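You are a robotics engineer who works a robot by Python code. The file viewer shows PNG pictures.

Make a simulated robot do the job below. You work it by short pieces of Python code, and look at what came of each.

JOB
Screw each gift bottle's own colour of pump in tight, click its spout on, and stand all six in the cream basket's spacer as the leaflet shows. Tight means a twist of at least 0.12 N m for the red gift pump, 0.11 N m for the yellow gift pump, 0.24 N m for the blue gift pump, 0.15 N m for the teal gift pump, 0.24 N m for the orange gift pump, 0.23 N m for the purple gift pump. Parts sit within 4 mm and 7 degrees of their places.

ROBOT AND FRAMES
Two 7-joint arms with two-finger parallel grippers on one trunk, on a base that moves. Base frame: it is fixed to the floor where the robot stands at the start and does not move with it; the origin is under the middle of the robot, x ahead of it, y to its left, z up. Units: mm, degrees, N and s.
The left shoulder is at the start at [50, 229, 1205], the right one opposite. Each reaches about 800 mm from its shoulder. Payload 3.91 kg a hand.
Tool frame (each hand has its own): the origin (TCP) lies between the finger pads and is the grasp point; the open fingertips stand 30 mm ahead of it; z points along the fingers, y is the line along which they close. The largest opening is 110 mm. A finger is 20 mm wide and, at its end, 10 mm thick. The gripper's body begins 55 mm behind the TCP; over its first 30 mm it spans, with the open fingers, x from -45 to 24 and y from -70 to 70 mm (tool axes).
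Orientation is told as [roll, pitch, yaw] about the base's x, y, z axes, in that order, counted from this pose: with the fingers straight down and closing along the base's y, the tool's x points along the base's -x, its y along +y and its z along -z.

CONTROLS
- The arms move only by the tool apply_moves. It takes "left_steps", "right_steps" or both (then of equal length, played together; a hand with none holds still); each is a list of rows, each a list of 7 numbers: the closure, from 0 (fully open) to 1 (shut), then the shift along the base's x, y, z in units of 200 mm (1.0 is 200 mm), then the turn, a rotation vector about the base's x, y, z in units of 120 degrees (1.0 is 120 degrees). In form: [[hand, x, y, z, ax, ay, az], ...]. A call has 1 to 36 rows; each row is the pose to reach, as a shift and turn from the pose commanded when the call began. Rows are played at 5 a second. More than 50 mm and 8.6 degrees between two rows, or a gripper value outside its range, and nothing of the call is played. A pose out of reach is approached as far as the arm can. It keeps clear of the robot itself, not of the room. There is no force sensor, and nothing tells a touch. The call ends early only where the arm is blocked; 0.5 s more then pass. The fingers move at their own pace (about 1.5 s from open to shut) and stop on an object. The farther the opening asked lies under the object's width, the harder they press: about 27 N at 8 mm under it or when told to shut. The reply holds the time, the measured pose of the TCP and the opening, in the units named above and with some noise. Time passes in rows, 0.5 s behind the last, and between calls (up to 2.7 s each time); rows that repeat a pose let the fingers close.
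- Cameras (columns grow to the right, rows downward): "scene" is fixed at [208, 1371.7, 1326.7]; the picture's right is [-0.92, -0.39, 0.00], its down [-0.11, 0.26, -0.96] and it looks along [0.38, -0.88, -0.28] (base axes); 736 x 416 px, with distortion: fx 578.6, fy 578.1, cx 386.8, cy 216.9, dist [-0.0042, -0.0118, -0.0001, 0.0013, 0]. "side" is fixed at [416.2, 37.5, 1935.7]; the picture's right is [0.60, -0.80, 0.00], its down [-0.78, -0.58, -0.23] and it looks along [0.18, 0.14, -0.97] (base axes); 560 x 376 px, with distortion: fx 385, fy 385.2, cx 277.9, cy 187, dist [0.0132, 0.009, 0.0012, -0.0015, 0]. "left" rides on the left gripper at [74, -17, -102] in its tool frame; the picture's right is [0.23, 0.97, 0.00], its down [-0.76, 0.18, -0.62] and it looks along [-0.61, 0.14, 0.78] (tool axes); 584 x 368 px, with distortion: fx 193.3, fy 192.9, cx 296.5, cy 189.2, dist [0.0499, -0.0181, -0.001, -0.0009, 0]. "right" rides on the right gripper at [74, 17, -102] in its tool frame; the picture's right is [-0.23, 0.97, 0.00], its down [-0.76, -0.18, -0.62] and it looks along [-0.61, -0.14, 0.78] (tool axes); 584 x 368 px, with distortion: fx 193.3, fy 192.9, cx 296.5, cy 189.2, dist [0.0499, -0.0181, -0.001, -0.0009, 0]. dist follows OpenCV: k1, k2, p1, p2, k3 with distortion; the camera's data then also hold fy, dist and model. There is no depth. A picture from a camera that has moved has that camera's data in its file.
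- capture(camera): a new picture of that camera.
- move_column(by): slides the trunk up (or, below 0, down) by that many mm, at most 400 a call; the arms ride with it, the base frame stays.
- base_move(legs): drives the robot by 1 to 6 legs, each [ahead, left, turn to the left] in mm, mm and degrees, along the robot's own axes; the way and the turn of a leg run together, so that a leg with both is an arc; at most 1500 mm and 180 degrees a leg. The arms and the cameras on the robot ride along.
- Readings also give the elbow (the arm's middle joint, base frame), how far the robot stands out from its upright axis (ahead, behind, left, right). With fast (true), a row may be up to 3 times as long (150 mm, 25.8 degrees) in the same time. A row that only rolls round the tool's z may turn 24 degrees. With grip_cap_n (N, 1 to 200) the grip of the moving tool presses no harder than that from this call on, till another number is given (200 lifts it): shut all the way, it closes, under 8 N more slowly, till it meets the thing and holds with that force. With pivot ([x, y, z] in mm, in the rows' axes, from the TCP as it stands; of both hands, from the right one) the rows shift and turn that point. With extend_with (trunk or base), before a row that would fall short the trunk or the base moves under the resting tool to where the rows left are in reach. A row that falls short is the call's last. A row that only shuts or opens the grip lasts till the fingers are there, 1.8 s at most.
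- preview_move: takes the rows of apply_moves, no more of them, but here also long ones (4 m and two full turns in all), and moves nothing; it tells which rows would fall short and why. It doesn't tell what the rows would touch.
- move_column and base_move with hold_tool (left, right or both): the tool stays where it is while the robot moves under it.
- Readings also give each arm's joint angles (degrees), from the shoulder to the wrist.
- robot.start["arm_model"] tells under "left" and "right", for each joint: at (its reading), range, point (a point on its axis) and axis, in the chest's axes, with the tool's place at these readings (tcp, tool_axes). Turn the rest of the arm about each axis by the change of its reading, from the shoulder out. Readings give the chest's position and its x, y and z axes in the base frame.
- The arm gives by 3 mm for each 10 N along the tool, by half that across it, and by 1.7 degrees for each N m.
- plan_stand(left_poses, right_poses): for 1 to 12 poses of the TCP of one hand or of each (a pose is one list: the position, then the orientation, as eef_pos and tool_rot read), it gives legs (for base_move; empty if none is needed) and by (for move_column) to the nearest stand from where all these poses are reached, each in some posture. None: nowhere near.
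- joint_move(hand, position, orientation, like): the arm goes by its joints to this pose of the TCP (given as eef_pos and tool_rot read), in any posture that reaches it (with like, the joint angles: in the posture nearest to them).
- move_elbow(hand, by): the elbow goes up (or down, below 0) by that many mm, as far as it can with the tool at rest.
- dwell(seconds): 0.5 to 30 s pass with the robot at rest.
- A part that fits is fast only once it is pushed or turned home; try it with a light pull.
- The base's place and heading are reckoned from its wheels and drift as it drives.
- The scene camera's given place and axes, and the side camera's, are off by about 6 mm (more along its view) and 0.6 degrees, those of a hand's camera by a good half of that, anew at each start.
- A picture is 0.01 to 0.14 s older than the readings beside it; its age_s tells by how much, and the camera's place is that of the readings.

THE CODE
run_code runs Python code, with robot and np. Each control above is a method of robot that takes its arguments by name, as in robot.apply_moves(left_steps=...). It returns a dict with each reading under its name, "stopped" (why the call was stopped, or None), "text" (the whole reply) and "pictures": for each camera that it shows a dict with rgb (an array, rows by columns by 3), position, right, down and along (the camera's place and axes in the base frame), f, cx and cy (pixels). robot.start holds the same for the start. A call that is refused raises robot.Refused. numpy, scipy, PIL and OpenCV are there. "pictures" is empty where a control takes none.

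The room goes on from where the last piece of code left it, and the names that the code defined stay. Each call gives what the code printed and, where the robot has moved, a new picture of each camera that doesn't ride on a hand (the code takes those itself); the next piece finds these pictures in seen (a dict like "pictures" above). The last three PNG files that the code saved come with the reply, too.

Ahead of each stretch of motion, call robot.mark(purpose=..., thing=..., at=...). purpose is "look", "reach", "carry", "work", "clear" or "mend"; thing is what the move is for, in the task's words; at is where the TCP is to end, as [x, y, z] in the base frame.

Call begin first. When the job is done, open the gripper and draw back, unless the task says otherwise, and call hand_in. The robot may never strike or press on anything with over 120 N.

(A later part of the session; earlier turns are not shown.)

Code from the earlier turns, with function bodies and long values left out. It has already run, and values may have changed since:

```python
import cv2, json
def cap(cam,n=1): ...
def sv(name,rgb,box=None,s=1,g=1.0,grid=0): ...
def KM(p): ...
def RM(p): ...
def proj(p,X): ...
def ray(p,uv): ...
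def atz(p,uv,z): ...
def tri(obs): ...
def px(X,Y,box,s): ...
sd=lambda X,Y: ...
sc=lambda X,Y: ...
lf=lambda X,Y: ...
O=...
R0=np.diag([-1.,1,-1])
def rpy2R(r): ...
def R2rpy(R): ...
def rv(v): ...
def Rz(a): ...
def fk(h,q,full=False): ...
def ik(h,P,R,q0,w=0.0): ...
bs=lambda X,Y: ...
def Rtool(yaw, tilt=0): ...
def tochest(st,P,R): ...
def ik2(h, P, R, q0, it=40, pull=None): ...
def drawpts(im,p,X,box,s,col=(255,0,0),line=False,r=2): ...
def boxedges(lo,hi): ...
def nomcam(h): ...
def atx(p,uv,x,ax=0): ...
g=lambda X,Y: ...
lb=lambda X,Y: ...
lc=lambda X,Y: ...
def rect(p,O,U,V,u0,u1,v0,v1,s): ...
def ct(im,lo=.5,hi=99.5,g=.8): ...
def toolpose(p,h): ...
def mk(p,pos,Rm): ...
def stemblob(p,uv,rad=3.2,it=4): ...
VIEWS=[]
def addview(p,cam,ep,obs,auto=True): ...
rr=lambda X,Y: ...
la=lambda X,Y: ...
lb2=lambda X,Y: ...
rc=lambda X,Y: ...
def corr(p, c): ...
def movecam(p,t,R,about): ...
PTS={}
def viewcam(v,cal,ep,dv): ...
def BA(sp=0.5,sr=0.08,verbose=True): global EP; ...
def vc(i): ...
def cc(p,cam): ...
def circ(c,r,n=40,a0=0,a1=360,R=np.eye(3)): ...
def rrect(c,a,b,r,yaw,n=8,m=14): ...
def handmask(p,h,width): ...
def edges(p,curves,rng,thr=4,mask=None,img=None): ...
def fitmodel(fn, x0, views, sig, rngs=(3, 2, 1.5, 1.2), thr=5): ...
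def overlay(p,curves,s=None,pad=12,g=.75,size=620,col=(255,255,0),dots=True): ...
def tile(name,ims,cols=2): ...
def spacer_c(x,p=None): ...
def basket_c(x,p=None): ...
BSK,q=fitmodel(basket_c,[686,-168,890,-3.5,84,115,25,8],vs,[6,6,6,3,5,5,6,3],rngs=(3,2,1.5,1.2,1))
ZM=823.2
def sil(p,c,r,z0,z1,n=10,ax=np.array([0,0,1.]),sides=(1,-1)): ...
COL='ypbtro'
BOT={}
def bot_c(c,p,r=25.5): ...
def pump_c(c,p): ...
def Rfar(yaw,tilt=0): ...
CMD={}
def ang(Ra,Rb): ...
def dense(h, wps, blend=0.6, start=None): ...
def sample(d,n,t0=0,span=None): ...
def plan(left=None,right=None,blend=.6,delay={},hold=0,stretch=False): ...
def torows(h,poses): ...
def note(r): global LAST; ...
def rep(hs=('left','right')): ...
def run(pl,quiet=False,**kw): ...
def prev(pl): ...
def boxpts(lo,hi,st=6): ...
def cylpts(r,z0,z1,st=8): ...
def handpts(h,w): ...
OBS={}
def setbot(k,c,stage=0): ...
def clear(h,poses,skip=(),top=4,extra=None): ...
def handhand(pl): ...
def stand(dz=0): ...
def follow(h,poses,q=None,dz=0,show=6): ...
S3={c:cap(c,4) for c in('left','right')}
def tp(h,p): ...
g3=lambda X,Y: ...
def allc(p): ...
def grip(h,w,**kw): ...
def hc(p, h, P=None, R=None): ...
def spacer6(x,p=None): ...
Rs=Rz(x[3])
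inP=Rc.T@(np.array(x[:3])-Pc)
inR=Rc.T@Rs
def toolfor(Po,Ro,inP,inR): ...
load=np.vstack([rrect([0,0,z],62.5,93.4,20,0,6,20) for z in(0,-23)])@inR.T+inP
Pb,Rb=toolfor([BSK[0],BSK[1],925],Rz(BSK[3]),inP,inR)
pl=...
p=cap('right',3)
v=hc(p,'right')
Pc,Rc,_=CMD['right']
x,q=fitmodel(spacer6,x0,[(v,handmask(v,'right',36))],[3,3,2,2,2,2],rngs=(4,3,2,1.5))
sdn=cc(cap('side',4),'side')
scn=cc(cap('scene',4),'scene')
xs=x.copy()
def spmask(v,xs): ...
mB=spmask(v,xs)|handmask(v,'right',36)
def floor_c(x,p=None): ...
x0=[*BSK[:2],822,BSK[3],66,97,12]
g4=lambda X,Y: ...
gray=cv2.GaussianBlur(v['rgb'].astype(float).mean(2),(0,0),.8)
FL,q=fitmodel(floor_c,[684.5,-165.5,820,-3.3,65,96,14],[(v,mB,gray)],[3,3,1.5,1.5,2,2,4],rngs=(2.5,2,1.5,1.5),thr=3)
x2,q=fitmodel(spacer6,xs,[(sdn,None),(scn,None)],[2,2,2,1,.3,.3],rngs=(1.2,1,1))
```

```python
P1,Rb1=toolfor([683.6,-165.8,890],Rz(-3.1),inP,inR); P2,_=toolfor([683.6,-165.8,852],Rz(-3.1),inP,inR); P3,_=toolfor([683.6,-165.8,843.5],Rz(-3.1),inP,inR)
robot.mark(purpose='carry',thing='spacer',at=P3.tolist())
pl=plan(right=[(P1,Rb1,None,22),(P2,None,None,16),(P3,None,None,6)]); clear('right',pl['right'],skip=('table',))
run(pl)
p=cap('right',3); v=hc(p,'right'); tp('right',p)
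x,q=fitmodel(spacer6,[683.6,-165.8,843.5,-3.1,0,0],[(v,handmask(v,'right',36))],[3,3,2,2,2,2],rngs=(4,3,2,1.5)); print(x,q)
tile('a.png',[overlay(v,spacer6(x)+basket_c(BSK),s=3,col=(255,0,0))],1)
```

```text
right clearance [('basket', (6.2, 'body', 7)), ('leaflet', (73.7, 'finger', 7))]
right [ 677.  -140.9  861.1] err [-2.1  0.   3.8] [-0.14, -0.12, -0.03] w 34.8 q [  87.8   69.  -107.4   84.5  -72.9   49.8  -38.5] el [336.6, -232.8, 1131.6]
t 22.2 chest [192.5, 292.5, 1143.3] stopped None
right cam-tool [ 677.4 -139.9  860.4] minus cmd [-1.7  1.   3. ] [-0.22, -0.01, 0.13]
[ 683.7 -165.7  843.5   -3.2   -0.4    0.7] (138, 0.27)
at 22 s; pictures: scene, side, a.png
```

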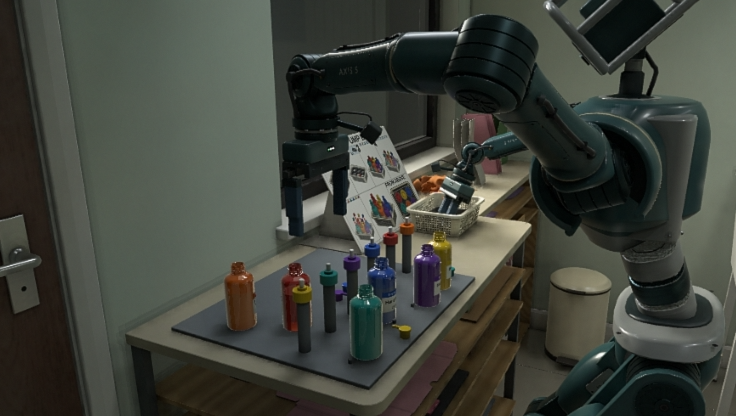

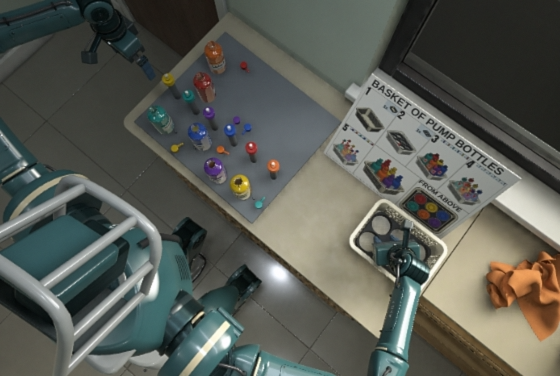

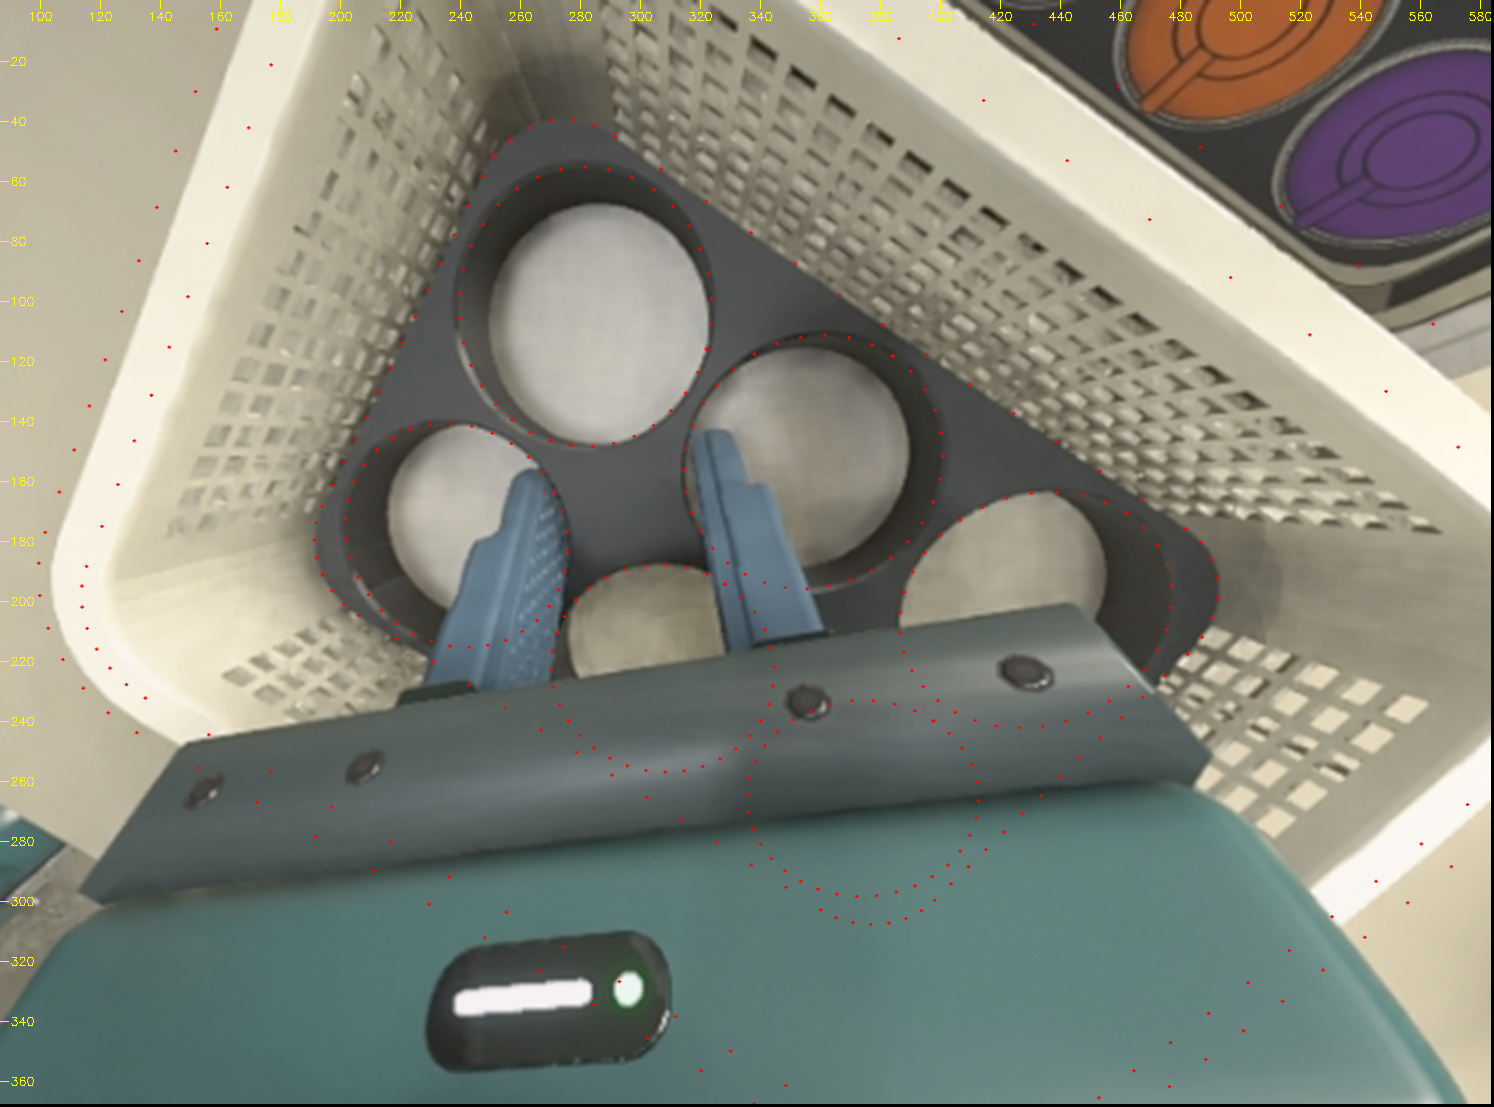

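```python
NZ={}
for k,(i,uv) in dict(y=(5,rc(906,237)),o=(5,rc(535,513)),t=(5,rc(145,535)),b=(4,la(1097,668)),r=(4,lb2(447,1243)),p=(2,lf(601,634))).items():
    d=atz(vc(i),uv,839.5)-PTS['sp_'+k]; NZ[k]=np.degrees(np.arctan2(d[1],d[0])); print(k,round(NZ[k]),d)
def mincl(h,P,R,g,obs):
    best=(99,'','')
    for part,X in handpts(h,g).items():
        X=P+X@R.T
        for k,cs in obs.items():
            c=np.array(cs)
            if np.hypot(c[:,0]-P[0],c[:,1]-P[1]).min()>220: continue
            dr=np.hypot(X[:,None,0]-c[:,0],X[:,None,1]-c[:,1])-c[:,2]; dz=X[:,None,2]-c[:,3]
            d=np.where((dr<0)&(dz<0),np.maximum(dr,dz),np.hypot(np.maximum(dr,0),np.maximum(dz,0))).min()
            if d<best[0]: best=(round(float(d),1),k,part)
    return best
def Rspout(yaw,tilt): return Rz(yaw)@rv([0,-tilt,0])@R0
order='ypbtro'; stn={'y':BOT['y'],'p':BOT['p'],'b':BOT['p'],'t':BOT['p'],'r':BOT['y'],'o':BOT['y']}
for n,k in enumerate(order):
    obs={a:b for a,b in OBS.items() if not(a[-2]=='_' and a[:-2] in('bot','pump','sp') and a[-1] in order[:n+1])}
    c=stn[k]; obs['station']=[(c[0],c[1],26.2,ZM+100),(c[0],c[1],15.6,ZM+127),(c[0],c[1],4,ZM+145)]
    for tilt in(0,10,20,-10,-20):
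        out=[]
        for flip in(0,180):
            for dy in(-20,0,20):
                yaw=(NZ[k]+flip+dy+90)%360-90; R=Rspout(yaw,tilt); P=PTS['sp_'+k]-[0,0,9]-R[:,2]*23
                out.append((mincl('left',P,R,32,obs),round(yaw)))
        print(k,tilt,sorted(out,reverse=True)[:3])
```

```text
y -16 [28.6 -8.  -3.5]
o -78 [  6.  -29.1  -3.5]
t 0 [30.3  0.3 -3.5]
b 178 [-28.8   0.9  -3.6]
r -109 [ -9.2 -26.5  -3.5]
p -173 [-27.9  -3.2  -3.5]
y 0 [((4.9, 'bot_t', 'body'), 144), ((4.9, 'bot_t', 'body'), -36), ((3.9, 'bot_t', 'body'), 164)]
y 10 [((13.6, 'bot_t', 'body'), 4), ((4.9, 'bot_t', 'body'), -36), ((4.8, 'bot_t', 'body'), -16)]
y 20 [((26.7, 'bot_t', 'body'), 4), ((11.1, 'bot_t', 'body'), -16), ((4.9, 'bot_t', 'body'), -36)]
y -10 [((13.6, 'bot_t', 'body'), 184), ((4.9, 'bot_t', 'body'), 144), ((4.8, 'bot_t', 'body'), 164)]
y -20 [((26.7, 'bot_t', 'body'), 184), ((11.1, 'bot_t', 'body'), 164), ((4.9, 'bot_t', 'body'), 144)]
p 0 [((5.6, 'pump_b', 'body'), 187), ((4.5, 'sp_b', 'finger'), 167), ((4.5, 'sp_b', 'finger'), -13)]
p 10 [((5.7, 'sp_b', 'finger'), 187), ((4.5, 'sp_b', 'finger'), 167), ((3.7, 'sp_b', 'finger'), 207)]
p 20 [((5.7, 'sp_b', 'finger'), 187), ((4.5, 'sp_b', 'finger'), 167), ((3.3, 'sp_b', 'finger'), 207)]
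p -10 [((5.7, 'sp_b', 'finger'), 7), ((4.5, 'sp_b', 'finger'), -13), ((3.7, 'sp_b', 'finger'), 27)]
p -20 [((5.7, 'sp_b', 'finger'), 7), ((4.5, 'sp_b', 'finger'), -13), ((3.3, 'sp_b', 'finger'), 27)]
b 0 [((18.0, 'hold_b', 'cam'), -2), ((18.0, 'hold_b', 'cam'), -22), ((6.9, 'hold_b', 'body'), 178)]
b 10 [((22.0, 'hold_b', 'body'), 178), ((19.7, 'hold_b', 'body'), 158), ((17.0, 'hold_b', 'body'), 198)]
b 20 [((38.0, 'hold_b', 'body'), 178), ((35.7, 'hold_b', 'body'), 158), ((32.9, 'hold_b', 'body'), 198)]
b -10 [((28.8, 'hold_b', 'cam'), -2), ((28.2, 'hold_b', 'cam'), -22), ((18.0, 'pump_r', 'cam'), 18)]
b -20 [((41.4, 'hold_b', 'finger'), -2), ((37.8, 'hold_b', 'finger'), -22), ((34.9, 'hold_b', 'finger'), 18)]
t 0 [((38.0, 'pump_o', 'body'), 0), ((37.7, 'pump_o', 'body'), 20), ((34.4, 'pump_o', 'body'), -20)]
t 10 [((53.1, 'pump_o', 'body'), 0), ((52.8, 'pump_o', 'body'), 20), ((47.6, 'pump_o', 'body'), -20)]
t 20 [((69.1, 'pump_o', 'body'), 0), ((68.8, 'pump_o', 'body'), 20), ((62.4, 'pump_o', 'body'), -20)]
t -10 [((28.0, 'pump_o', 'cam'), 200), ((22.1, 'pump_o', 'cam'), 180), ((19.7, 'pump_o', 'body'), -20)]
t -20 [((52.0, 'pump_o', 'cam'), 200), ((48.9, 'pump_o', 'cam'), 180), ((41.0, 'pump_o', 'cam'), 160)]
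r 0 [((8.8, 'bot_o', 'cam'), -89), ((7.7, 'bot_o', 'body'), 91), ((2.7, 'bot_o', 'body'), 251)]
r 10 [((19.7, 'bot_o', 'body'), 91), ((15.7, 'bot_o', 'body'), 71), ((3.7, 'bot_o', 'body'), 51)]
r 20 [((34.3, 'bot_o', 'body'), 91), ((29.2, 'bot_o', 'finger'), 71), ((12.5, 'bot_o', 'body'), 51)]
r -10 [((20.8, 'bot_o', 'cam'), -89), ((15.7, 'bot_o', 'body'), 251), ((3.7, 'bot_o', 'body'), 231)]
r -20 [((34.6, 'bot_o', 'finger'), -89), ((29.2, 'bot_o', 'finger'), 251), ((12.5, 'bot_o', 'body'), 231)]
o 0 [((2.9, 'hold_b', 'body'), 122), ((-3.8, 'hold_b', 'body'), -58), ((-8.1, 'hold_b', 'body'), 102)]
o 10 [((1.6, 'hold_p', 'body'), -78), ((-0.8, 'hold_b', 'body'), -58), ((-7.4, 'hold_b', 'body'), 82)]
o 20 [((11.8, 'hold_p', 'body'), -58), ((-2.1, 'hold_p', 'body'), -78), ((-3.1, 'hold_p', 'body'), 262)]
o -10 [((11.8, 'hold_p', 'body'), 122), ((1.6, 'hold_p', 'body'), 102), ((-7.4, 'hold_b', 'body'), 262)]
o -20 [((11.8, 'hold_p', 'body'), 122), ((-2.1, 'hold_p', 'body'), 102), ((-3.1, 'hold_p', 'body'), 82)]
at 22 s; pictures: none, as the robot has not moved
```

```python
def Rside(yaw,tilt=82): return Rfar(yaw,tilt)
Pc,Rc,_=CMD['right']
for yaw in(30,45,60):
    R=Rside(yaw); Pb=np.r_[BOT['y'][:2],896.]-R[:,2]*6
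    pl=plan(right=[(Pc+[0,0,40],None,50,25),(Pc+[-15,10,100],None,50),(Pb-R[:,2]*130+[0,0,25],R,80),(Pb-R[:,2]*60,None,None,30),(Pb,None,None,20)],blend=.8)
    print('yaw',yaw); clear('right',pl['right'][4:],top=6); prev(pl); follow('right',pl['right'],show=3)
```

```text
yaw 30
right clearance [('bot_p', (7.5, 'finger', 16)), ('bot_y', (13.8, 'finger', 14)), ('pump_o', (32.7, 'finger', 16)), ('basket', (35.7, 'finger', 0)), ('table', (37.4, 'body', 16)), ('hold_o', (37.8, 'finger', 16))]
right 21 rows: right hand would fall short: row 10, 11, 12, 13, 14, 15, 16, 17, 18, 19, 20, 21 (row 10: joint 4 at its end (1 is at the shoulder); short by 8.0 mm and 1.0 degrees; another posture of the arm reaches the last pose; with extend_with the robot looks for a place from which the rows are in reach)
  0 [ 679. -141.  859.] [  87.   69. -107.   84.  -72.   50.  -39.] 0.0 elbow [ 338. -229. 1132.]
  3 [ 672. -136.  919.] [  95.   72. -105.   89.  -74.   57.  -34.] 0.0 elbow [ 320. -236. 1148.]
  6 [614. -52. 953.] [  97.   85. -105.  118.  -85.   45.  -15.] 0.0 elbow [ 251. -249. 1144.]
  9 [542.  61. 948.] [  89.   90. -115.  143. -153.   25.   47.] 15.3 elbow [ 224. -250. 1135.]
  10 [517. 100. 946.] [  75.   88. -114.  143. -163.   35.   82.] 158.5 elbow [ 235. -249. 1128.]
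  11 [493. 137. 944.] [  57.   84. -116.  143. -163.   66.  101.] 365.3 elbow [ 248. -247. 1107.]
  12 [470. 175. 941.] [  58.   62. -145.  143. -163.  114.  106.] 520.4 elbow [ 314. -222. 1049.]
  13 [460. 205. 936.] [  99.  -13. -146.  143. -163.  114.  158.] 117.3 elbow [ 537.   88. 1159.]
  14 [472. 224. 925.] [ 104.  -22. -146.  143. -163.  114.  171.] 75.2 elbow [ 514.  168. 1198.]
  15 [495. 238. 913.] [ 106.  -22. -146.  143. -163.  114.  171.] 68.1 elbow [ 513.  168. 1204.]
  16 [515. 250. 905.] [ 107.  -22. -146.  139. -163.  114.  171.] 70.0 elbow [ 511.  168. 1209.]
  17 [533. 261. 901.] [ 108.  -22. -146.  135. -163.  109.  171.] 70.8 elbow [ 510.  168. 1216.]
  18 [548. 269. 898.] [ 109.  -22. -146.  132. -163.  106.  171.] 71.6 elbow [ 509.  169. 1219.]
  19 [557. 274. 897.] [ 109.  -22. -146.  131. -163.  104.  171.] 72.3 elbow [ 508.  169. 1221.]
  20 [558. 275. 897.] [ 109.  -22. -146.  131. -163.  103.  171.] 72.4 elbow [ 508.  169. 1221.]
yaw 45
right clearance [('bot_p', (12.6, 'finger', 16)), ('bot_y', (13.8, 'finger', 13)), ('sp_t', (25.5, 'body', 16)), ('pump_o', (33.5, 'finger', 16)), ('basket', (35.2, 'finger', 0)), ('table', (37.4, 'body', 16))]
right 21 rows: right hand would fall short: row 12, 13, 14, 15, 16, 17, 18, 19, 20, 21 (row 12: joint 4, 5 at its end (1 is at the shoulder); short by 43.0 mm and 7.0 degrees; another posture of the arm reaches the last pose; with extend_with the robot looks for a place from which the rows are in reach)
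  0 [ 679. -141.  859.] [  87.   69. -107.   84.  -72.   50.  -39.] 0.0 elbow [ 338. -229. 1132.]
  3 [ 674. -137.  915.] [  94.   72. -106.   89.  -74.   57.  -35.] 0.0 elbow [ 322. -235. 1147.]
  6 [620. -61. 953.] [  96.   84. -104.  113.  -78.   47.  -24.] 0.0 elbow [ 258. -248. 1145.]
  9 [551.  49. 947.] [  89.   91. -112.  137. -109.   17.    2.] 0.0 elbow [ 217. -250. 1136.]
  10 [529.  84. 945.] [  87.   90. -119.  143. -163.   11.   52.] 5.3 elbow [ 224. -250. 1133.]
  11 [506. 121. 943.] [  62.   87. -106.  143. -163.   25.  106.] 246.1 elbow [ 237. -249. 1122.]
  12 [486. 157. 940.] [  37.   81. -104.  143. -163.   62.  120.] 445.0 elbow [ 245. -244. 1089.]
  13 [480. 185. 934.] [  38.   75. -130.  143. -163.  113.   93.] 613.4 elbow [ 254. -237. 1059.]
  14 [493. 207. 922.] [  73.  131. -134.  143. -163.   33.   40.] 534.4 elbow [  55. -195. 1183.]
  15 [511. 225. 911.] [ 134.  134. -146.  143. -163.   16.   14.] 359.0 elbow [  76. -161.  987.]
  16 [526. 241. 904.] [ 136.  137. -146.  143. -163.   21.   10.] 391.6 elbow [  71. -147.  974.]
  17 [540. 255. 901.] [ 137.  141. -146.  143. -163.   24.    7.] 418.8 elbow [  66. -132.  962.]
  18 [552. 267. 898.] [ 137.  145. -146.  143. -163.   27.    3.] 441.6 elbow [  60. -117.  952.]
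  19 [558. 272. 897.] [ 138.  146. -146.  143. -162.   28.    2.] 452.4 elbow [  62. -111.  945.]
  20 [559. 273. 897.] [ 139.  146. -146.  143. -162.   29.    1.] 454.2 elbow [  64. -111.  944.]
yaw 60
right clearance [('bot_y', (13.8, 'finger', 13)), ('sp_t', (17.8, 'body', 15)), ('bot_p', (24.1, 'finger', 15)), ('pump_o', (32.9, 'finger', 15)), ('basket', (35.6, 'finger', 0)), ('table', (37.4, 'body', 15))]
right 20 rows: every row is in reach
  0 [ 679. -141.  859.] [  87.   69. -107.   84.  -72.   50.  -39.] 0.0 elbow [ 338. -229. 1132.]
  3 [ 673. -137.  916.] [  94.   72. -106.   89.  -74.   57.  -35.] 0.0 elbow [ 322. -235. 1147.]
  6 [622. -58. 953.] [  95.   83. -104.  111.  -71.   47.  -32.] 0.0 elbow [ 262. -248. 1144.]
  9 [556.  57. 946.] [  86.   89. -110.  131.  -57.   16.  -53.] 0.0 elbow [ 232. -250. 1135.]
  12 [505. 164. 934.] [  13.   74.  -54.  137.   20.    4. -152.] 0.0 elbow [ 243. -234. 1046.]
  15 [536. 231. 904.] [  22.   55.  -64.  128.    7.   -4. -144.] 0.0 elbow [ 292. -189.  971.]
  18 [559. 271. 897.] [  28.   46.  -69.  123.    5.   -8. -142.] 0.0 elbow [ 326. -157.  946.]
  19 [560. 272. 897.] [  28.   46.  -69.  122.    5.   -8. -142.] 0.0 elbow [ 327. -156.  946.]
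at 22 s; pictures: scene, side
```

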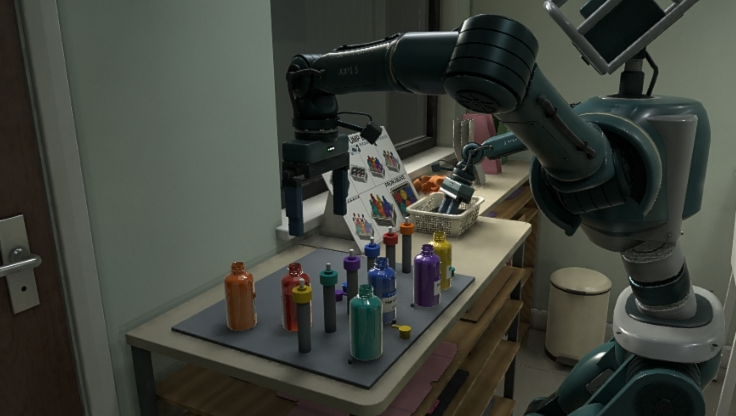

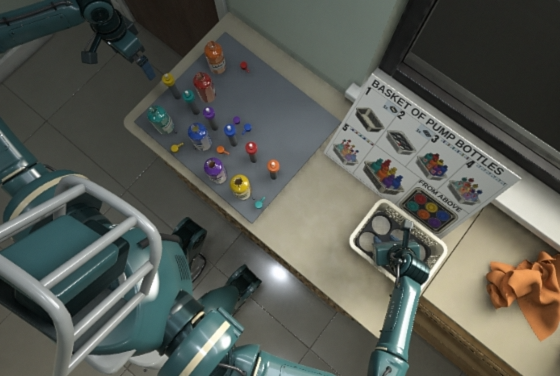

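```python
for yaw,tilt in((75,78),(85,78)):
    R=Rside(yaw,tilt); Pb=np.r_[BOT['y'][:2],896.]-R[:,2]*6
    pl=plan(right=[(Pc+[0,0,40],None,50,25),(Pc+[-15,10,100],Rfar(55,35),50),(Pb-R[:,2]*120+[0,0,25],R,80),(Pb-R[:,2]*60,None,None,30),(Pb,None,None,20)],blend=.8)
    print('yaw',yaw); clear('right',pl['right'][4:],top=6); prev(pl); follow('right',pl['right'],show=2)
```

```text
yaw 75
right clearance [('bot_y', (13.8, 'finger', 12)), ('sp_t', (22.7, 'body', 15)), ('pump_o', (30.2, 'finger', 15)), ('pump_r', (32.5, 'finger', 15)), ('bot_p', (35.0, 'finger', 15)), ('basket', (35.2, 'finger', 0))]
right 20 rows: every row is in reach
  0 [ 679. -141.  859.] [  87.   69. -107.   84.  -72.   50.  -39.] 0.0 elbow [ 338. -229. 1132.]
  2 [ 679. -141.  886.] [  90.   70. -106.   85.  -72.   53.  -38.] 0.0 elbow [ 331. -232. 1139.]
  4 [ 669. -132.  935.] [  93.   74. -102.   88.  -65.   58.  -49.] 0.0 elbow [ 310. -239. 1145.]
  6 [641. -80. 955.] [  91.   79. -100.   98.  -55.   54.  -58.] 0.0 elbow [ 284. -245. 1142.]
  8 [604.  -0. 953.] [  85.   82. -100.  111.  -45.   42.  -67.] 0.0 elbow [ 268. -247. 1136.]
  10 [568.  78. 950.] [  78.   81. -100.  120.  -30.   30.  -84.] 0.0 elbow [ 275. -246. 1125.]
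  12 [538. 153. 943.] [  64.   73.  -95.  125.  -12.   21. -108.] 0.0 elbow [ 304. -236. 1095.]
  14 [544. 206. 917.] [  58.   62.  -93.  122.  -10.   14. -114.] 0.0 elbow [ 345. -213. 1057.]
  16 [554. 246. 903.] [  57.   54.  -93.  119.  -10.    9. -115.] 0.0 elbow [ 376. -189. 1034.]
  18 [561. 270. 898.] [  57.   49.  -94.  117.  -10.    6. -115.] 0.0 elbow [ 394. -172. 1023.]
  19 [561. 272. 897.] [  57.   49.  -94.  117.  -10.    6. -115.] 0.0 elbow [ 395. -171. 1023.]
yaw 85
right clearance [('bot_y', (13.8, 'finger', 12)), ('sp_t', (22.7, 'body', 15)), ('pump_o', (24.7, 'finger', 15)), ('hold_o', (29.8, 'finger', 15)), ('pump_r', (32.1, 'finger', 15)), ('basket', (35.2, 'finger', 0))]
right 20 rows: every row is in reach
  0 [ 679. -141.  859.] [  87.   69. -107.   84.  -72.   50.  -39.] 0.0 elbow [ 338. -229. 1132.]
  2 [ 679. -141.  885.] [  90.   70. -106.   85.  -73.   53.  -38.] 0.0 elbow [ 332. -232. 1139.]
  4 [ 669. -133.  934.] [  93.   74. -102.   88.  -65.   58.  -49.] 0.0 elbow [ 311. -238. 1145.]
  6 [645. -82. 955.] [  91.   78. -100.   95.  -54.   56.  -60.] 0.0 elbow [ 291. -243. 1142.]
  8 [614.  -3. 953.] [ 85.  79. -99. 105. -41.  48. -71.] 0.0 elbow [ 286. -244. 1134.]
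  10 [582.  79. 950.] [ 77.  75. -98. 112. -27.  41. -88.] 0.0 elbow [ 302. -240. 1119.]
  12 [557. 153. 942.] [  67.   67.  -95.  115.  -16.   35. -103.] 0.0 elbow [ 334. -226. 1090.]
  14 [557. 205. 916.] [  63.   58.  -95.  114.  -15.   29. -108.] 0.0 elbow [ 369. -203. 1061.]
  16 [560. 246. 903.] [  62.   51.  -95.  112.  -16.   23. -108.] 0.0 elbow [ 395. -180. 1043.]
  18 [562. 270. 898.] [  62.   47.  -96.  110.  -16.   20. -107.] 0.0 elbow [ 411. -165. 1034.]
  19 [562. 272. 897.] [  62.   47.  -96.  110.  -16.   20. -107.] 0.0 elbow [ 411. -164. 1034.]
at 22 s; pictures: scene, side
```

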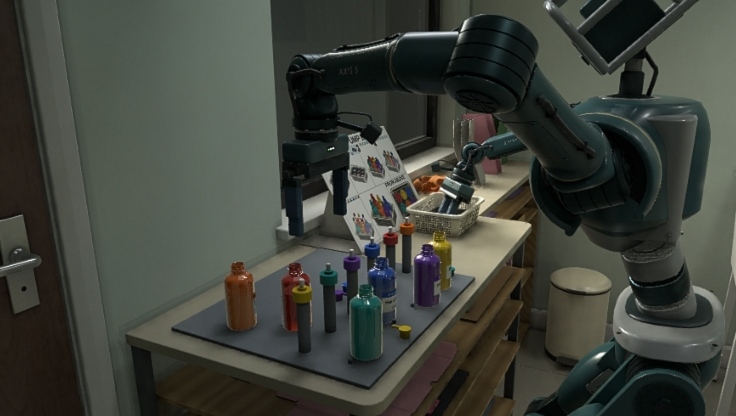

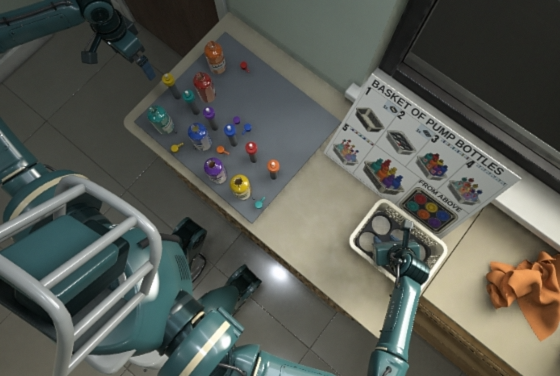

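```python
robot.mark(purpose='clear',thing='spacer',at=(Pc+[0,0,40]).tolist())
grip('right',48,quiet=True)
p=cap('right',3); v=hc(p,'right'); tp('right',p); rep(('right',))
SPB,q=fitmodel(spacer6,[683.6,-165.8,843.5,-3.1,0,0],[(v,handmask(v,'right',48))],[3,3,2,2,2,2],rngs=(4,3,2,1.5)); print(SPB,q)
RS=Rside(85,78); Pb=np.r_[BOT['y'][:2],896.]-RS[:,2]*6
robot.mark(purpose='reach',thing='yellow gift bottle',at=Pb.tolist())
pl=plan(right=[(Pc+[0,0,40],None,48,25),(Pc+[-15,10,100],Rfar(55,35),48),(Pb-RS[:,2]*125+[0,0,25],RS,80),(Pb-RS[:,2]*65,None,None,30)],blend=.8)
run(pl)
p=cap('right',3); v=hc(p,'right'); tp('right',p)
sdn=cc(cap('side',4),'side')
tile('a.png',[overlay(v,bot_c(BOT['y'],v,26)+bot_c(BOT['p'],v,26)+[circ(PTS['stem_'+k],3.6,10) for k in COL],s=3,pad=40)],1)
tile('b.png',[overlay(sdn,spacer6(SPB)+basket_c(BSK),s=7,col=(255,0,0))],1)
```

```text
right cam-tool [ 677.5 -139.8  860.4] minus cmd [-1.7  1.1  3. ] [-0.22, -0.02, 0.12]
right [ 677.1 -140.9  861. ] err [-2.   0.   3.7] [-0.2, -0.18, -0.07] w 47.8 q [  87.8   69.  -107.3   84.5  -72.9   49.7  -38.5] el [336.6, -232.8, 1131.6]
t 22.8 chest [192.4, 292.5, 1143.3] stopped None
[ 684.1 -165.2  839.9   -3.4    0.9   -0.8] (157, 0.34)
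right [554.9 209.7 913.8] err [-2.   1.3  3. ] [0.1, -0.05, 0.1] w 79.7 q [  60.3   57.7  -92.2  113.4  -18.    28.4 -105.9] el [368.1, -199.3, 1054.5]
t 26.6 chest [192.6, 291.5, 1144.5] stopped None
right cam-tool [555.1 210.5 912.9] minus cmd [-1.8  2.1  2.1] [0.18, 0.01, 0.05]
at 27 s; pictures: scene, side, a.png, b.png
```

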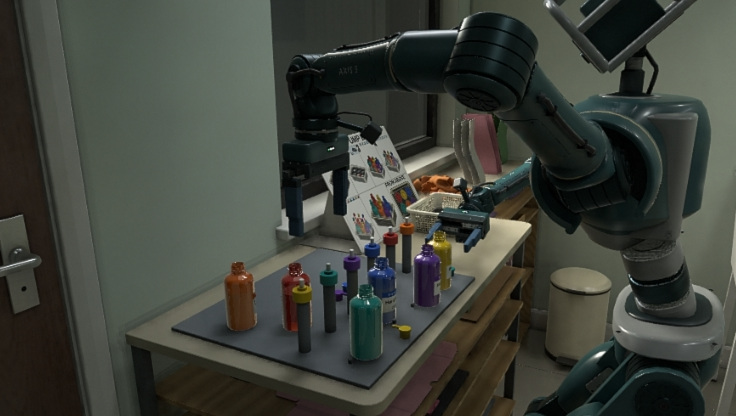

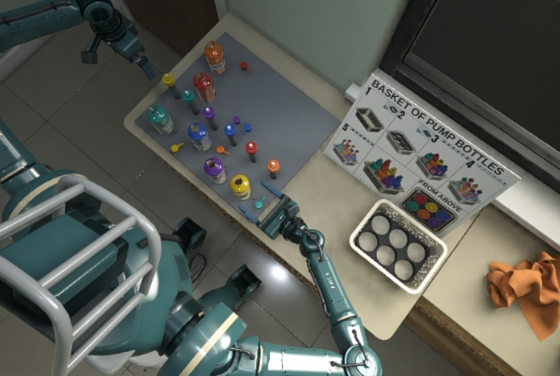

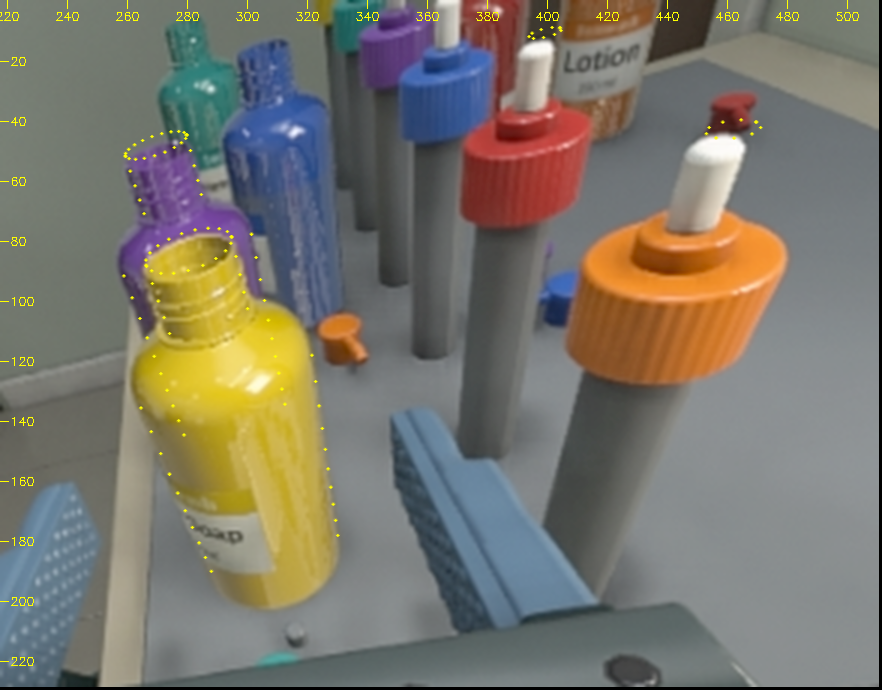

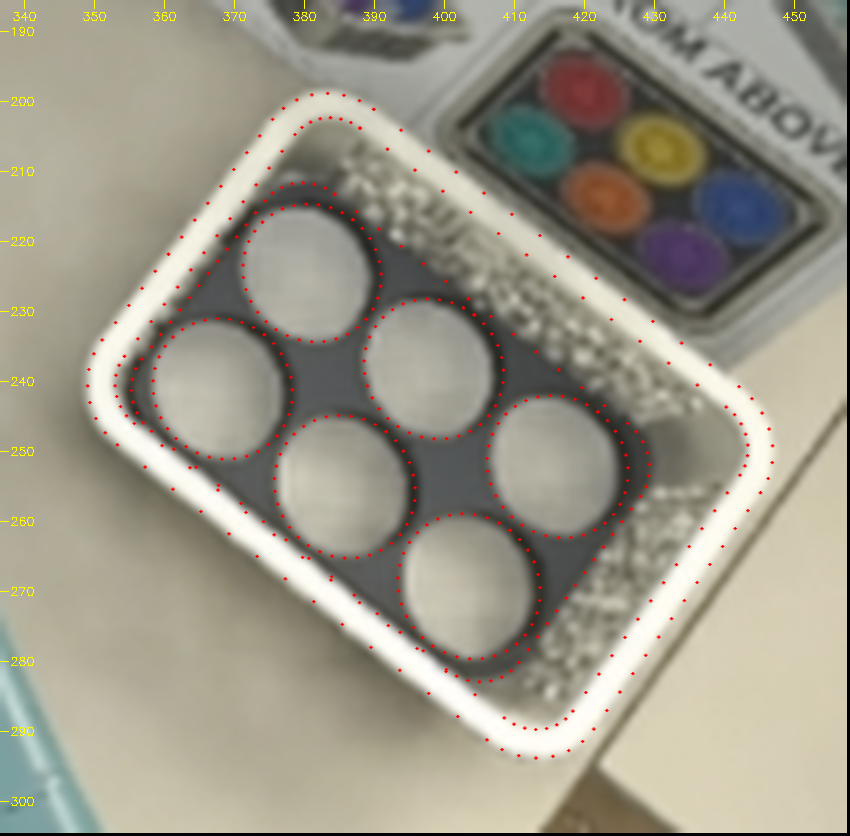

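```python
EZ=np.array([0,0,1.])
def basis(p,c,ax):
    d=p['position']-c; d=d-ax*(d@ax); D=np.linalg.norm(d); d=d/D; return d,np.cross(ax,d),D
def arc(p,c,r,z,a0,a1,n=16,ax=EZ):
    c=np.array(c,float); d,t,D=basis(p,c,ax); a=np.radians(np.linspace(a0,a1,n)); return c+ax*z+r*(np.cos(a)[:,None]*d+np.sin(a)[:,None]*t)
PD=dict(rs=3.6,zb=-13.,rb=7.8,zt=-17.,rc=15.3,zc=-35.)
def pump_m(c,p,D=None,ax=EZ,holder=False):
    D=D or PD; c=np.array(c[:3],float)
    C=[arc(p,c,D['rs'],-.4,100,260,8,ax)]+sil(p,c,D['rs'],D['zb']+1,-2,6,ax)+[arc(p,c,D['rc'],D['zt'],30,150,12,ax),arc(p,c,D['rc'],D['zt'],-150,-30,12,ax)]+sil(p,c,D['rc'],D['zc']+1,D['zt']-1,8,ax)+[arc(p,c,D['rc'],D['zc'],-70,70,16,ax),arc(p,c,D['rb'],D['zt'],-60,60,8,ax)]
    if holder: C+=sil(p,c,10.2,-125,-50,10)
    return C
def pnp(p,h,fn,sig=(2,2,2,.15,.15,.15),mask=None,rngs=(4,3,2,1.5),thr=6):
    # shift of the hand picture's pose that fits known curves
    P0=toolpose(p,h)[0]
    def g(x,pp):
        R=rv(x[3:]); return [(c-P0-x[:3])@R+P0 for c in fn(pp)]
    x,q=fitmodel(g,np.zeros(6),[(p,mask)],sig,rngs,thr); return movecam(p,x[:3],rv(x[3:]),P0),x,q
pY=p; v=cc(p,'right'); m=handmask(v,'right',80)
v2,x,q=pnp(v,'right',lambda pp:sum([pump_m(PTS['stem_'+k],pp) for k in 'orb'],[]),mask=m); print(np.round(x,2).tolist(),q)
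ks=list(PD)
vl3=cc(S3['left'],'left'); vl3,x,q=pnp(vl3,'left',lambda pp:sum([pump_m(PTS['stem_'+k],pp) for k in 'bpy'],[]),mask=handmask(vl3,'left',110),rngs=(2,1.5,1.5)); print(np.round(x,2).tolist(),q)
for k in 'or':
    x,q=fitmodel(lambda x,pp:pump_m(x[:3],pp,dict(zip(ks,x[3:]))),[*PTS['stem_'+k],*PD.values()],[(v2,m),(vc(5),None),(vc(1),None)],[.5,.5,.5,1,.1,1,2,1,2],(2,1.5,1.2)); print(k,x-np.r_[PTS['stem_'+k],np.zeros(6)],q)
tile('a.png',[overlay(v2,sum([pump_m(PTS['stem_'+k],v2) for k in 'orb'],[]),s=8)],1)
tile('b.png',[overlay(v2,bot_c(BOT['y'],v2,26),s=9,pad=16)],1)
```

```text
[1.44, 5.36, -2.38, 0.64, 0.1, -1.32] (166, 0.53)
[1.0, -0.7, 1.68, 0.01, -0.01, 0.14] (245, 0.3)
o [  0.1  -0.2   0.2   3.9 -13.    8.8 -17.6  15.4 -36. ] (197, 0.18)
r [ -1.    0.7   0.3   3.3 -13.    7.2 -18.1  16.  -34.7] (241, 0.31)
at 27 s; pictures: a.png, b.png
```

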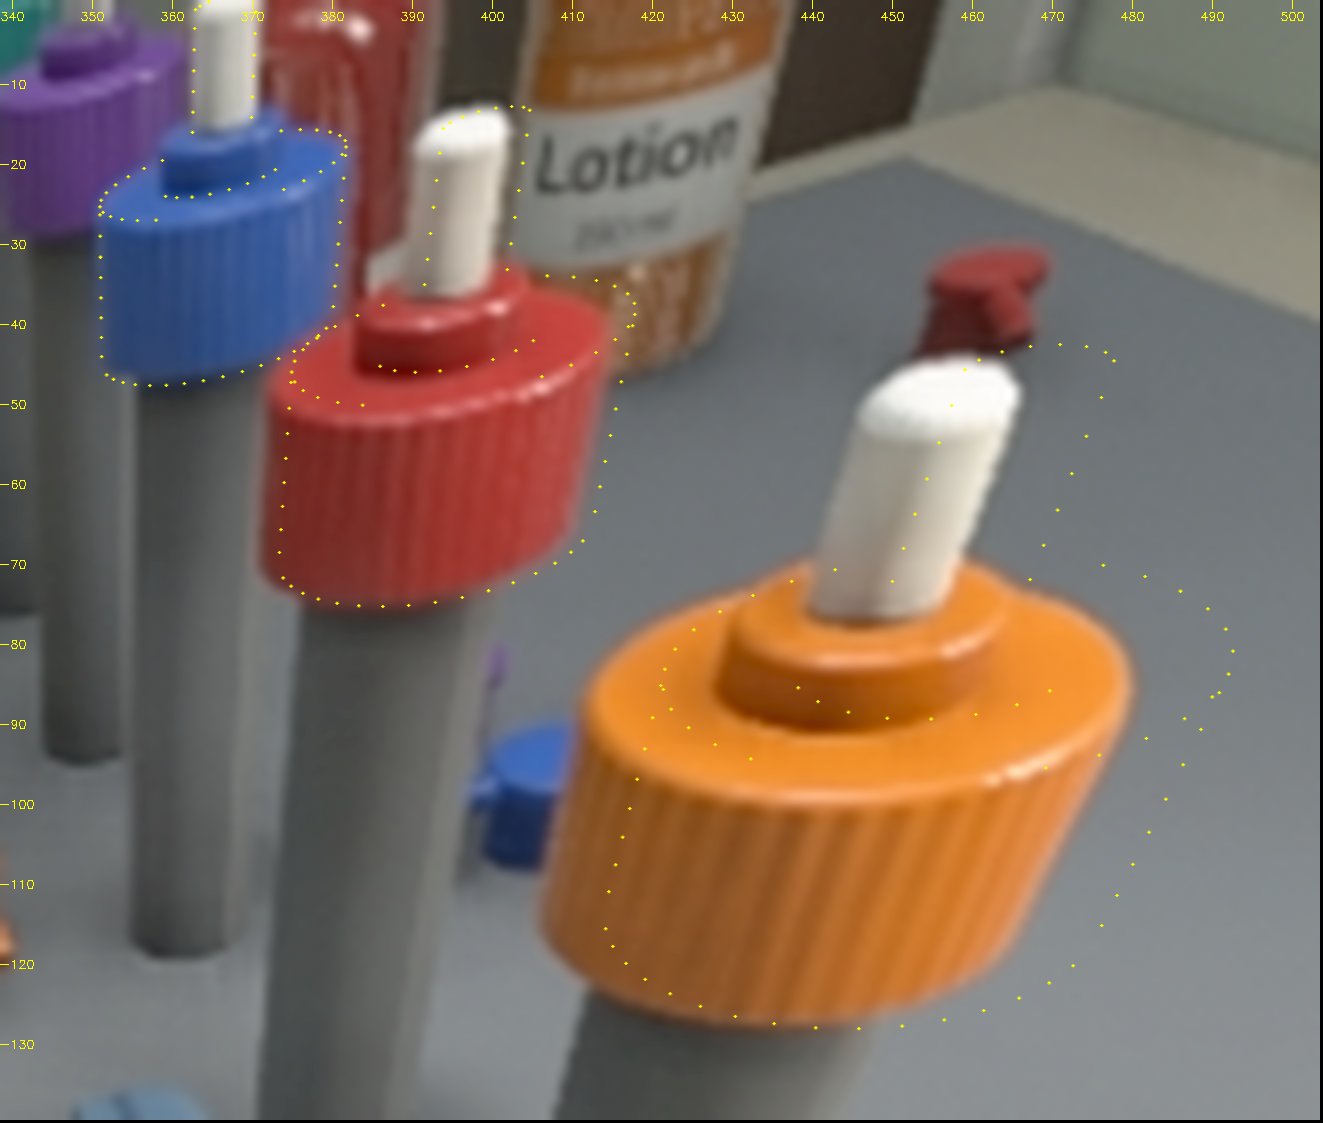

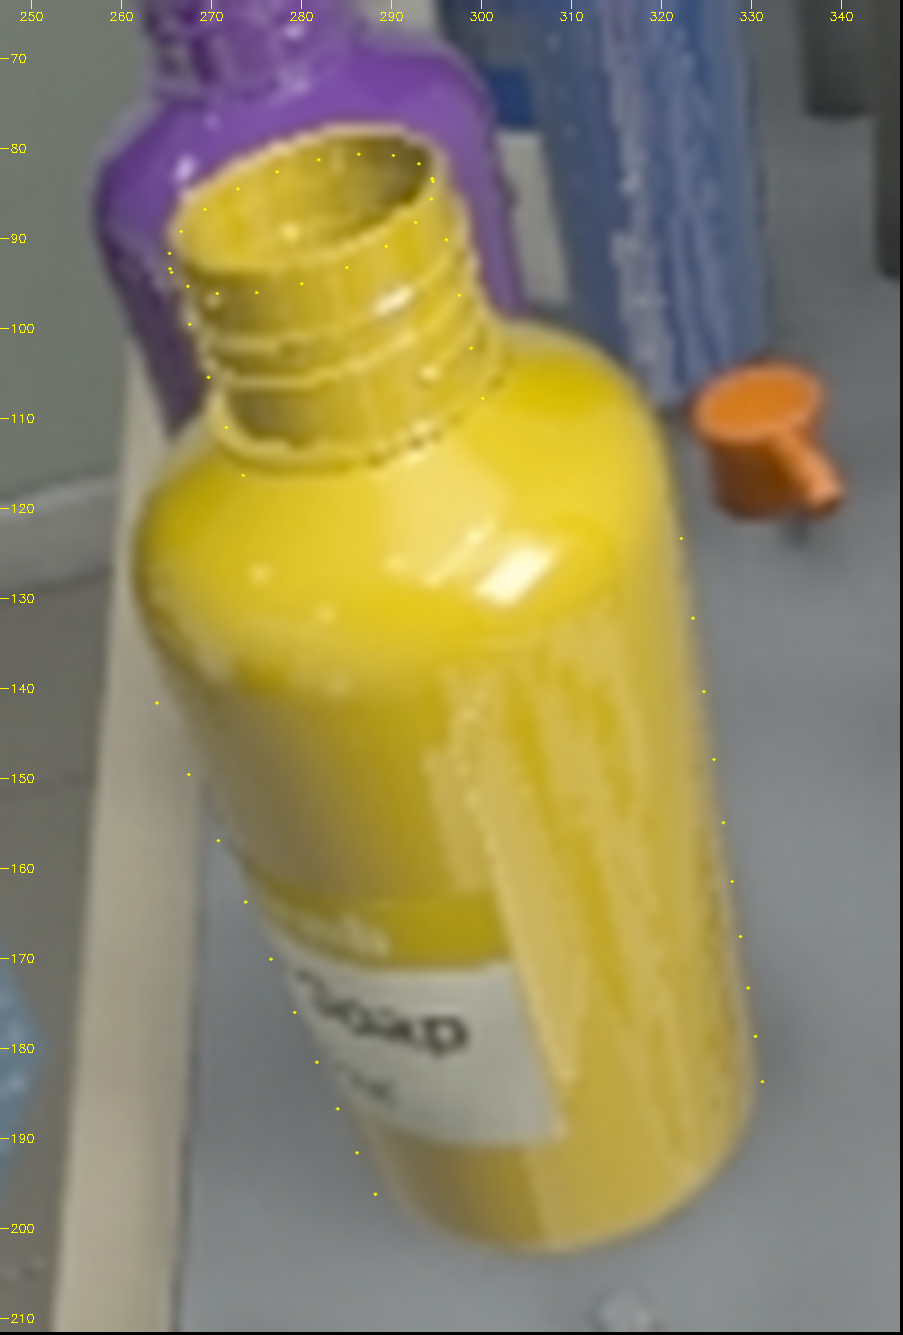

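```python
print({k:proj(v,PTS[k])[0] for k in('stem_o','stem_r','sp_o','sp_r','mat_bl')})
addview(pY,'right',1,dict(stem_o=(455.3,48.6),stem_r=(396.2,15.7),sp_o=(330.7,108.0),sp_r=(462,33.2),mat_bl=(451.5,19.2),neck_y=(280.3,85.4)),auto=False)
VIEWS[5]['obs']['neck_y']=np.array(rc(308,489)); VIEWS[0]['obs']['neck_y']=np.array(sd(710,968)); VIEWS[1]['obs']['neck_y']=np.array(sc(1148,138))
vl3=cc(S3['left'],'left')
addview(S3['left'],'left',1,{'stem_'+k:proj(vl3,PTS['stem_'+k])[0]-[0,.5] for k in 'bpy'})
addview(S3['right'],'right',1,dict(sp_r=(95.5,52.5)),auto=False)
BA(sp=.8,sr=.1)
v2=vc(6)
tile('a.png',[overlay(v2,sum([pump_m(PTS['stem_'+k],v2) for k in 'orb'],[]),s=8)],1)
```

```text
{'stem_o': array([466.7,  47.7]), 'stem_r': array([402.5,  14.3]), 'sp_o': array([333.3, 108.7]), 'sp_r': array([466.4,  32.1]), 'mat_bl': array([455.1,  19. ])}
left stem_b [ 67.1 104.9] [ 68.  103.7]
left stem_p [145.2 121.8] [145.5 121. ]
left stem_y [276.7 150.6] [277.1 149.8]
0 side rms 0.16 worst neck_y 0.36 
1 scene rms 0.12 worst stem_r 0.23 
2 left rms 0.19 worst stem_r 0.47 [-0.36, -0.22, 0.02, 0.03, 0.01, -0.01]
3 right rms 0.17 worst mat_fr 0.39 [0.35, 0.28, -0.26, -0.06, -0.01, 0.01]
4 left rms 0.11 worst mat_fl 0.24 [-1.04, 0.64, -0.89, 0.05, 0.01, -0.01]
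5 right rms 0.18 worst neck_y 0.72 [0.35, 0.13, -0.34, -0.03, 0.04, -0.05]
6 right rms 0.14 worst mat_bl 0.30 [0.88, -1.65, 1.1, -0.04, -0.02, -0.09]
7 left rms 0.10 worst stem_p 0.14 [0.44, 0.33, 0.61, -0.04, -0.02, 0.01]
8 right rms 0.08 worst sp_r 0.10 [-0.77, 0.05, -0.08, -0.0, 0.01, 0.04]
tips left [-0.1 -0.2  0.   0.3 -0.6 -0.5  0.4  0.6]
tips right [ 0.   0.  -0.1 -0.3 -0.   0.1 -0.1 -0.1]
{'left': [-2.49, -0.71, -2.2, 0.22, -0.17, -0.26], 'right': [1.66, -0.44, -1.52, 0.18, 0.32, -0.07], 'side': [3.2, 1.74, -2.8, -0.27, 0.07, -0.42], 'scene': [-2.46, 3.57, -3.75, 0.2, -0.03, -0.3]} [3.33, 5.45, 0.14] [-0.8  0.8 -0.9]
mat_bl [955.7 652.8 825.6]; mat_br [918.2 166.4 825.4]; mat_fl [539.4 684.6 825.6]; mat_fr [502.5 199.1 825. ]; neck_y [561.3 279.5 947.4]; sp_b [728.1 383.9 844.8]; sp_o [622.4 407.1 844.8]; sp_p [727.2 426.1 844.7]; sp_r [887.5 522.4 844.6]; sp_t [555.4 213.8 844.7]; sp_y [544.3 520.2 844.7]; stem_b [666.  390.1 957.6]; stem_o [653.7 231.2 957.5]; stem_p [672.  469.6 957.7]; stem_r [659.8 310.8 957.6]; stem_t [678.1 549.1 957.7]; stem_y [684.2 628.9 957.6];
at 27 s; pictures: a.png
```

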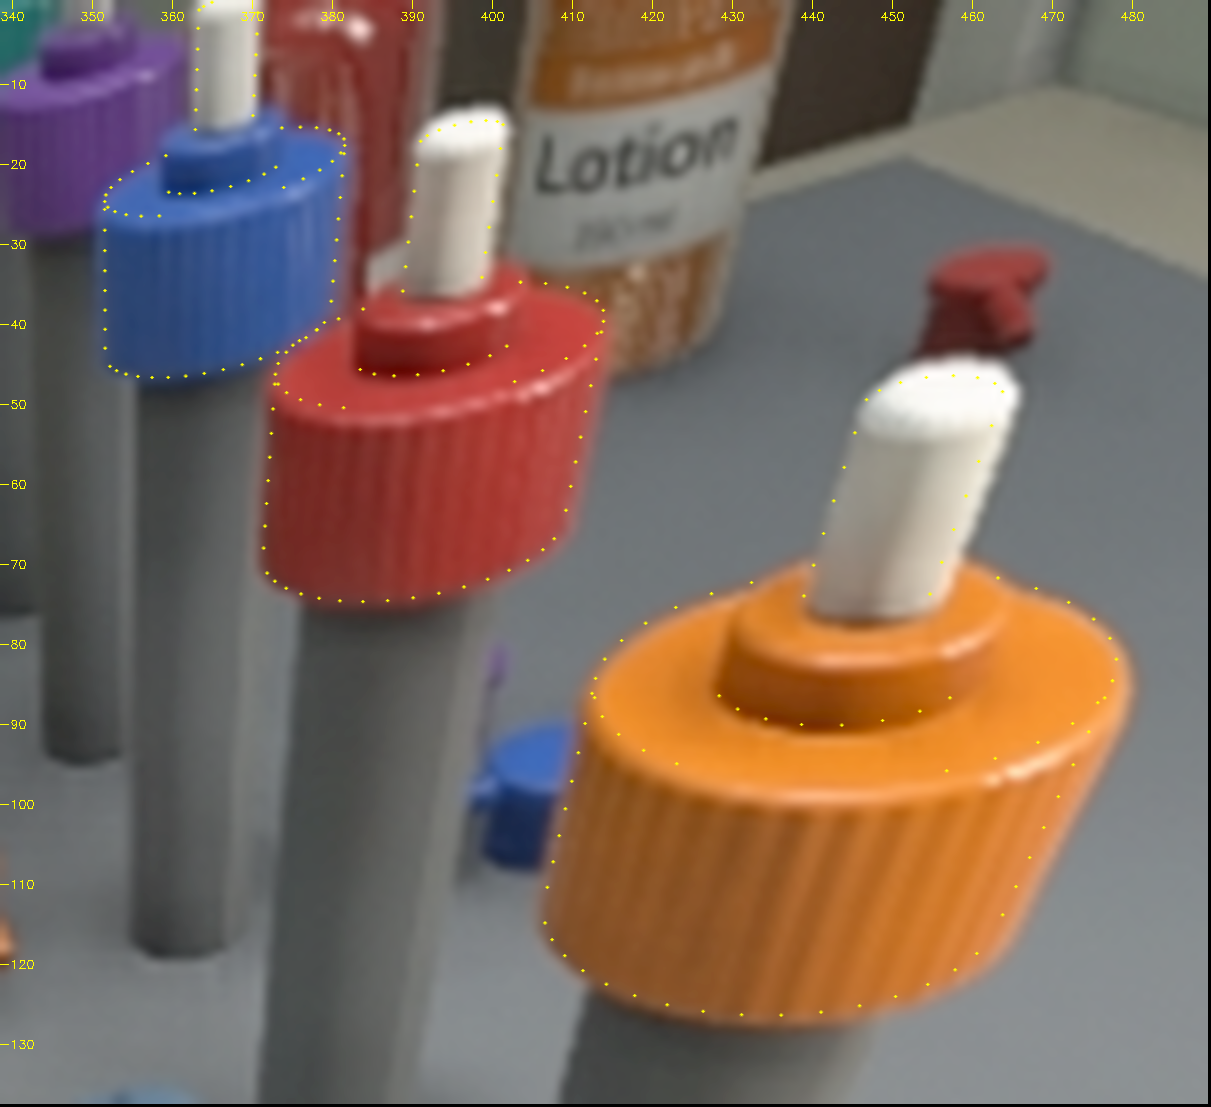

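```python
ZM=825.3; ZT=822
m=handmask(v2,'right',80)
x,q=fitmodel(lambda x,pp:pump_m(x[:3],pp,dict(zip(ks,x[3:]))),[*PTS['stem_o'],*PD.values()],[(v2,m),(vc(5),None),(vc(1),None)],[.3,.3,.3,1,.1,1,2,1,2],(2,1.5,1.2)); print(x-np.r_[PTS['stem_o'],np.zeros(6)],q)
PD.update(dict(zip(ks,np.round(x[3:],2))))
BD=dict(r=25.6,rn=11.2,h=122.3,rb=24.5)
def bot_m(c,p,ax=EZ,D=None,parts='sbn'):
    D=D or BD; c=np.array(c[:3],float); C=[]   # c: centre of the base
    if 's' in parts: C+=sil(p,c,D['r'],8,86,20,ax)
    if 'b' in parts: C+=[arc(p,c,D['rb'],.6,-65,65,16,ax)]
    if 'n' in parts: C+=[arc(p,c,D['rn'],D['h'],100,260,14,ax)]+sil(p,c,D['rn'],D['h']-4,D['h']-1,3,ax)
    return C
kb=list(BD)
x,q=fitmodel(lambda x,pp:bot_m([x[0],x[1],ZM],pp,D=dict(zip(kb,x[2:]))),[*PTS['neck_y'][:2],*BD.values()],[(v2,m),(vc(5),None),(vc(3),None)],[1,1,1,1,2,1],(2,1.5,1.2)); print(x,q)
BD.update(dict(zip(kb,np.round(x[2:],2))))
for k in COL:
    o=O['neck_'+k]; BOT[k]=tri([(vc({'side':0,'scene':1,'left':2}[c]),uv) for c,uv in o.items()])[0]
BOT['y'][:2]=x[:2]; print(BOT)
tile('a.png',[overlay(v2,bot_m([*BOT['y'][:2],ZM],v2),s=8,pad=16)],1)
def oncyl(p,uv,c,r):
    d=ray(p,uv); o=p['position'][:2]-np.array(c[:2]); a=d[:2]@d[:2]; b=o@d[:2]; t=(-b-np.sqrt(max(0,b*b-a*(o@o-r*r))))/a; X=p['position']+t*d
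    return round(float(np.degrees(np.arctan2(X[1]-c[1],X[0]-c[0]))%360)),round(float(X[2]-ZM))
print('label edge',oncyl(v2,(303.3,170.3),BOT['y'],25.6),oncyl(v2,(308.3,189.8),BOT['y'],25.6))
print([oncyl(vc(3),rr(*q),BOT['y'],25.6) for q in[(272,385),(300,428),(385,310),(420,325)]])
print([oncyl(vc(3),rr(*q),BOT['p'],25.6) for q in[(525,315),(585,358),(650,243),(700,268)]])
print([oncyl(vc(2),lf(*q),BOT['p'],25.6) for q in[(465,320),(580,320)]],[oncyl(vc(2),lf(*q),BOT['y'],25.6) for q in[(330,275)]])
```

```text
[  0.3  -0.4   0.6   4.  -13.    7.5 -18.5  16.  -35.8] (251, 0.19)
[561.3 279.2  26.7  11.3 122.8  24.9] (221, 0.24)
{'y': array([561.3, 279.2, 947.5]), 'p': array([557.4, 367.9, 947.9]), 'b': array([610.6, 467.6, 947.7]), 't': array([583.4, 595.5, 948.8]), 'r': array([742.4, 554.9, 949.5]), 'o': array([840.8, 590.9, 948.8])}
label edge (270, 55) (269, 25)
[(268, 26), (287, 47), (156, 25), (140, 36)]
[(262, 23), (268, 56), (159, 24), (164, 50)]
[(262, 19), (141, 32)] [(144, 33)]
at 27 s; pictures: a.png
```

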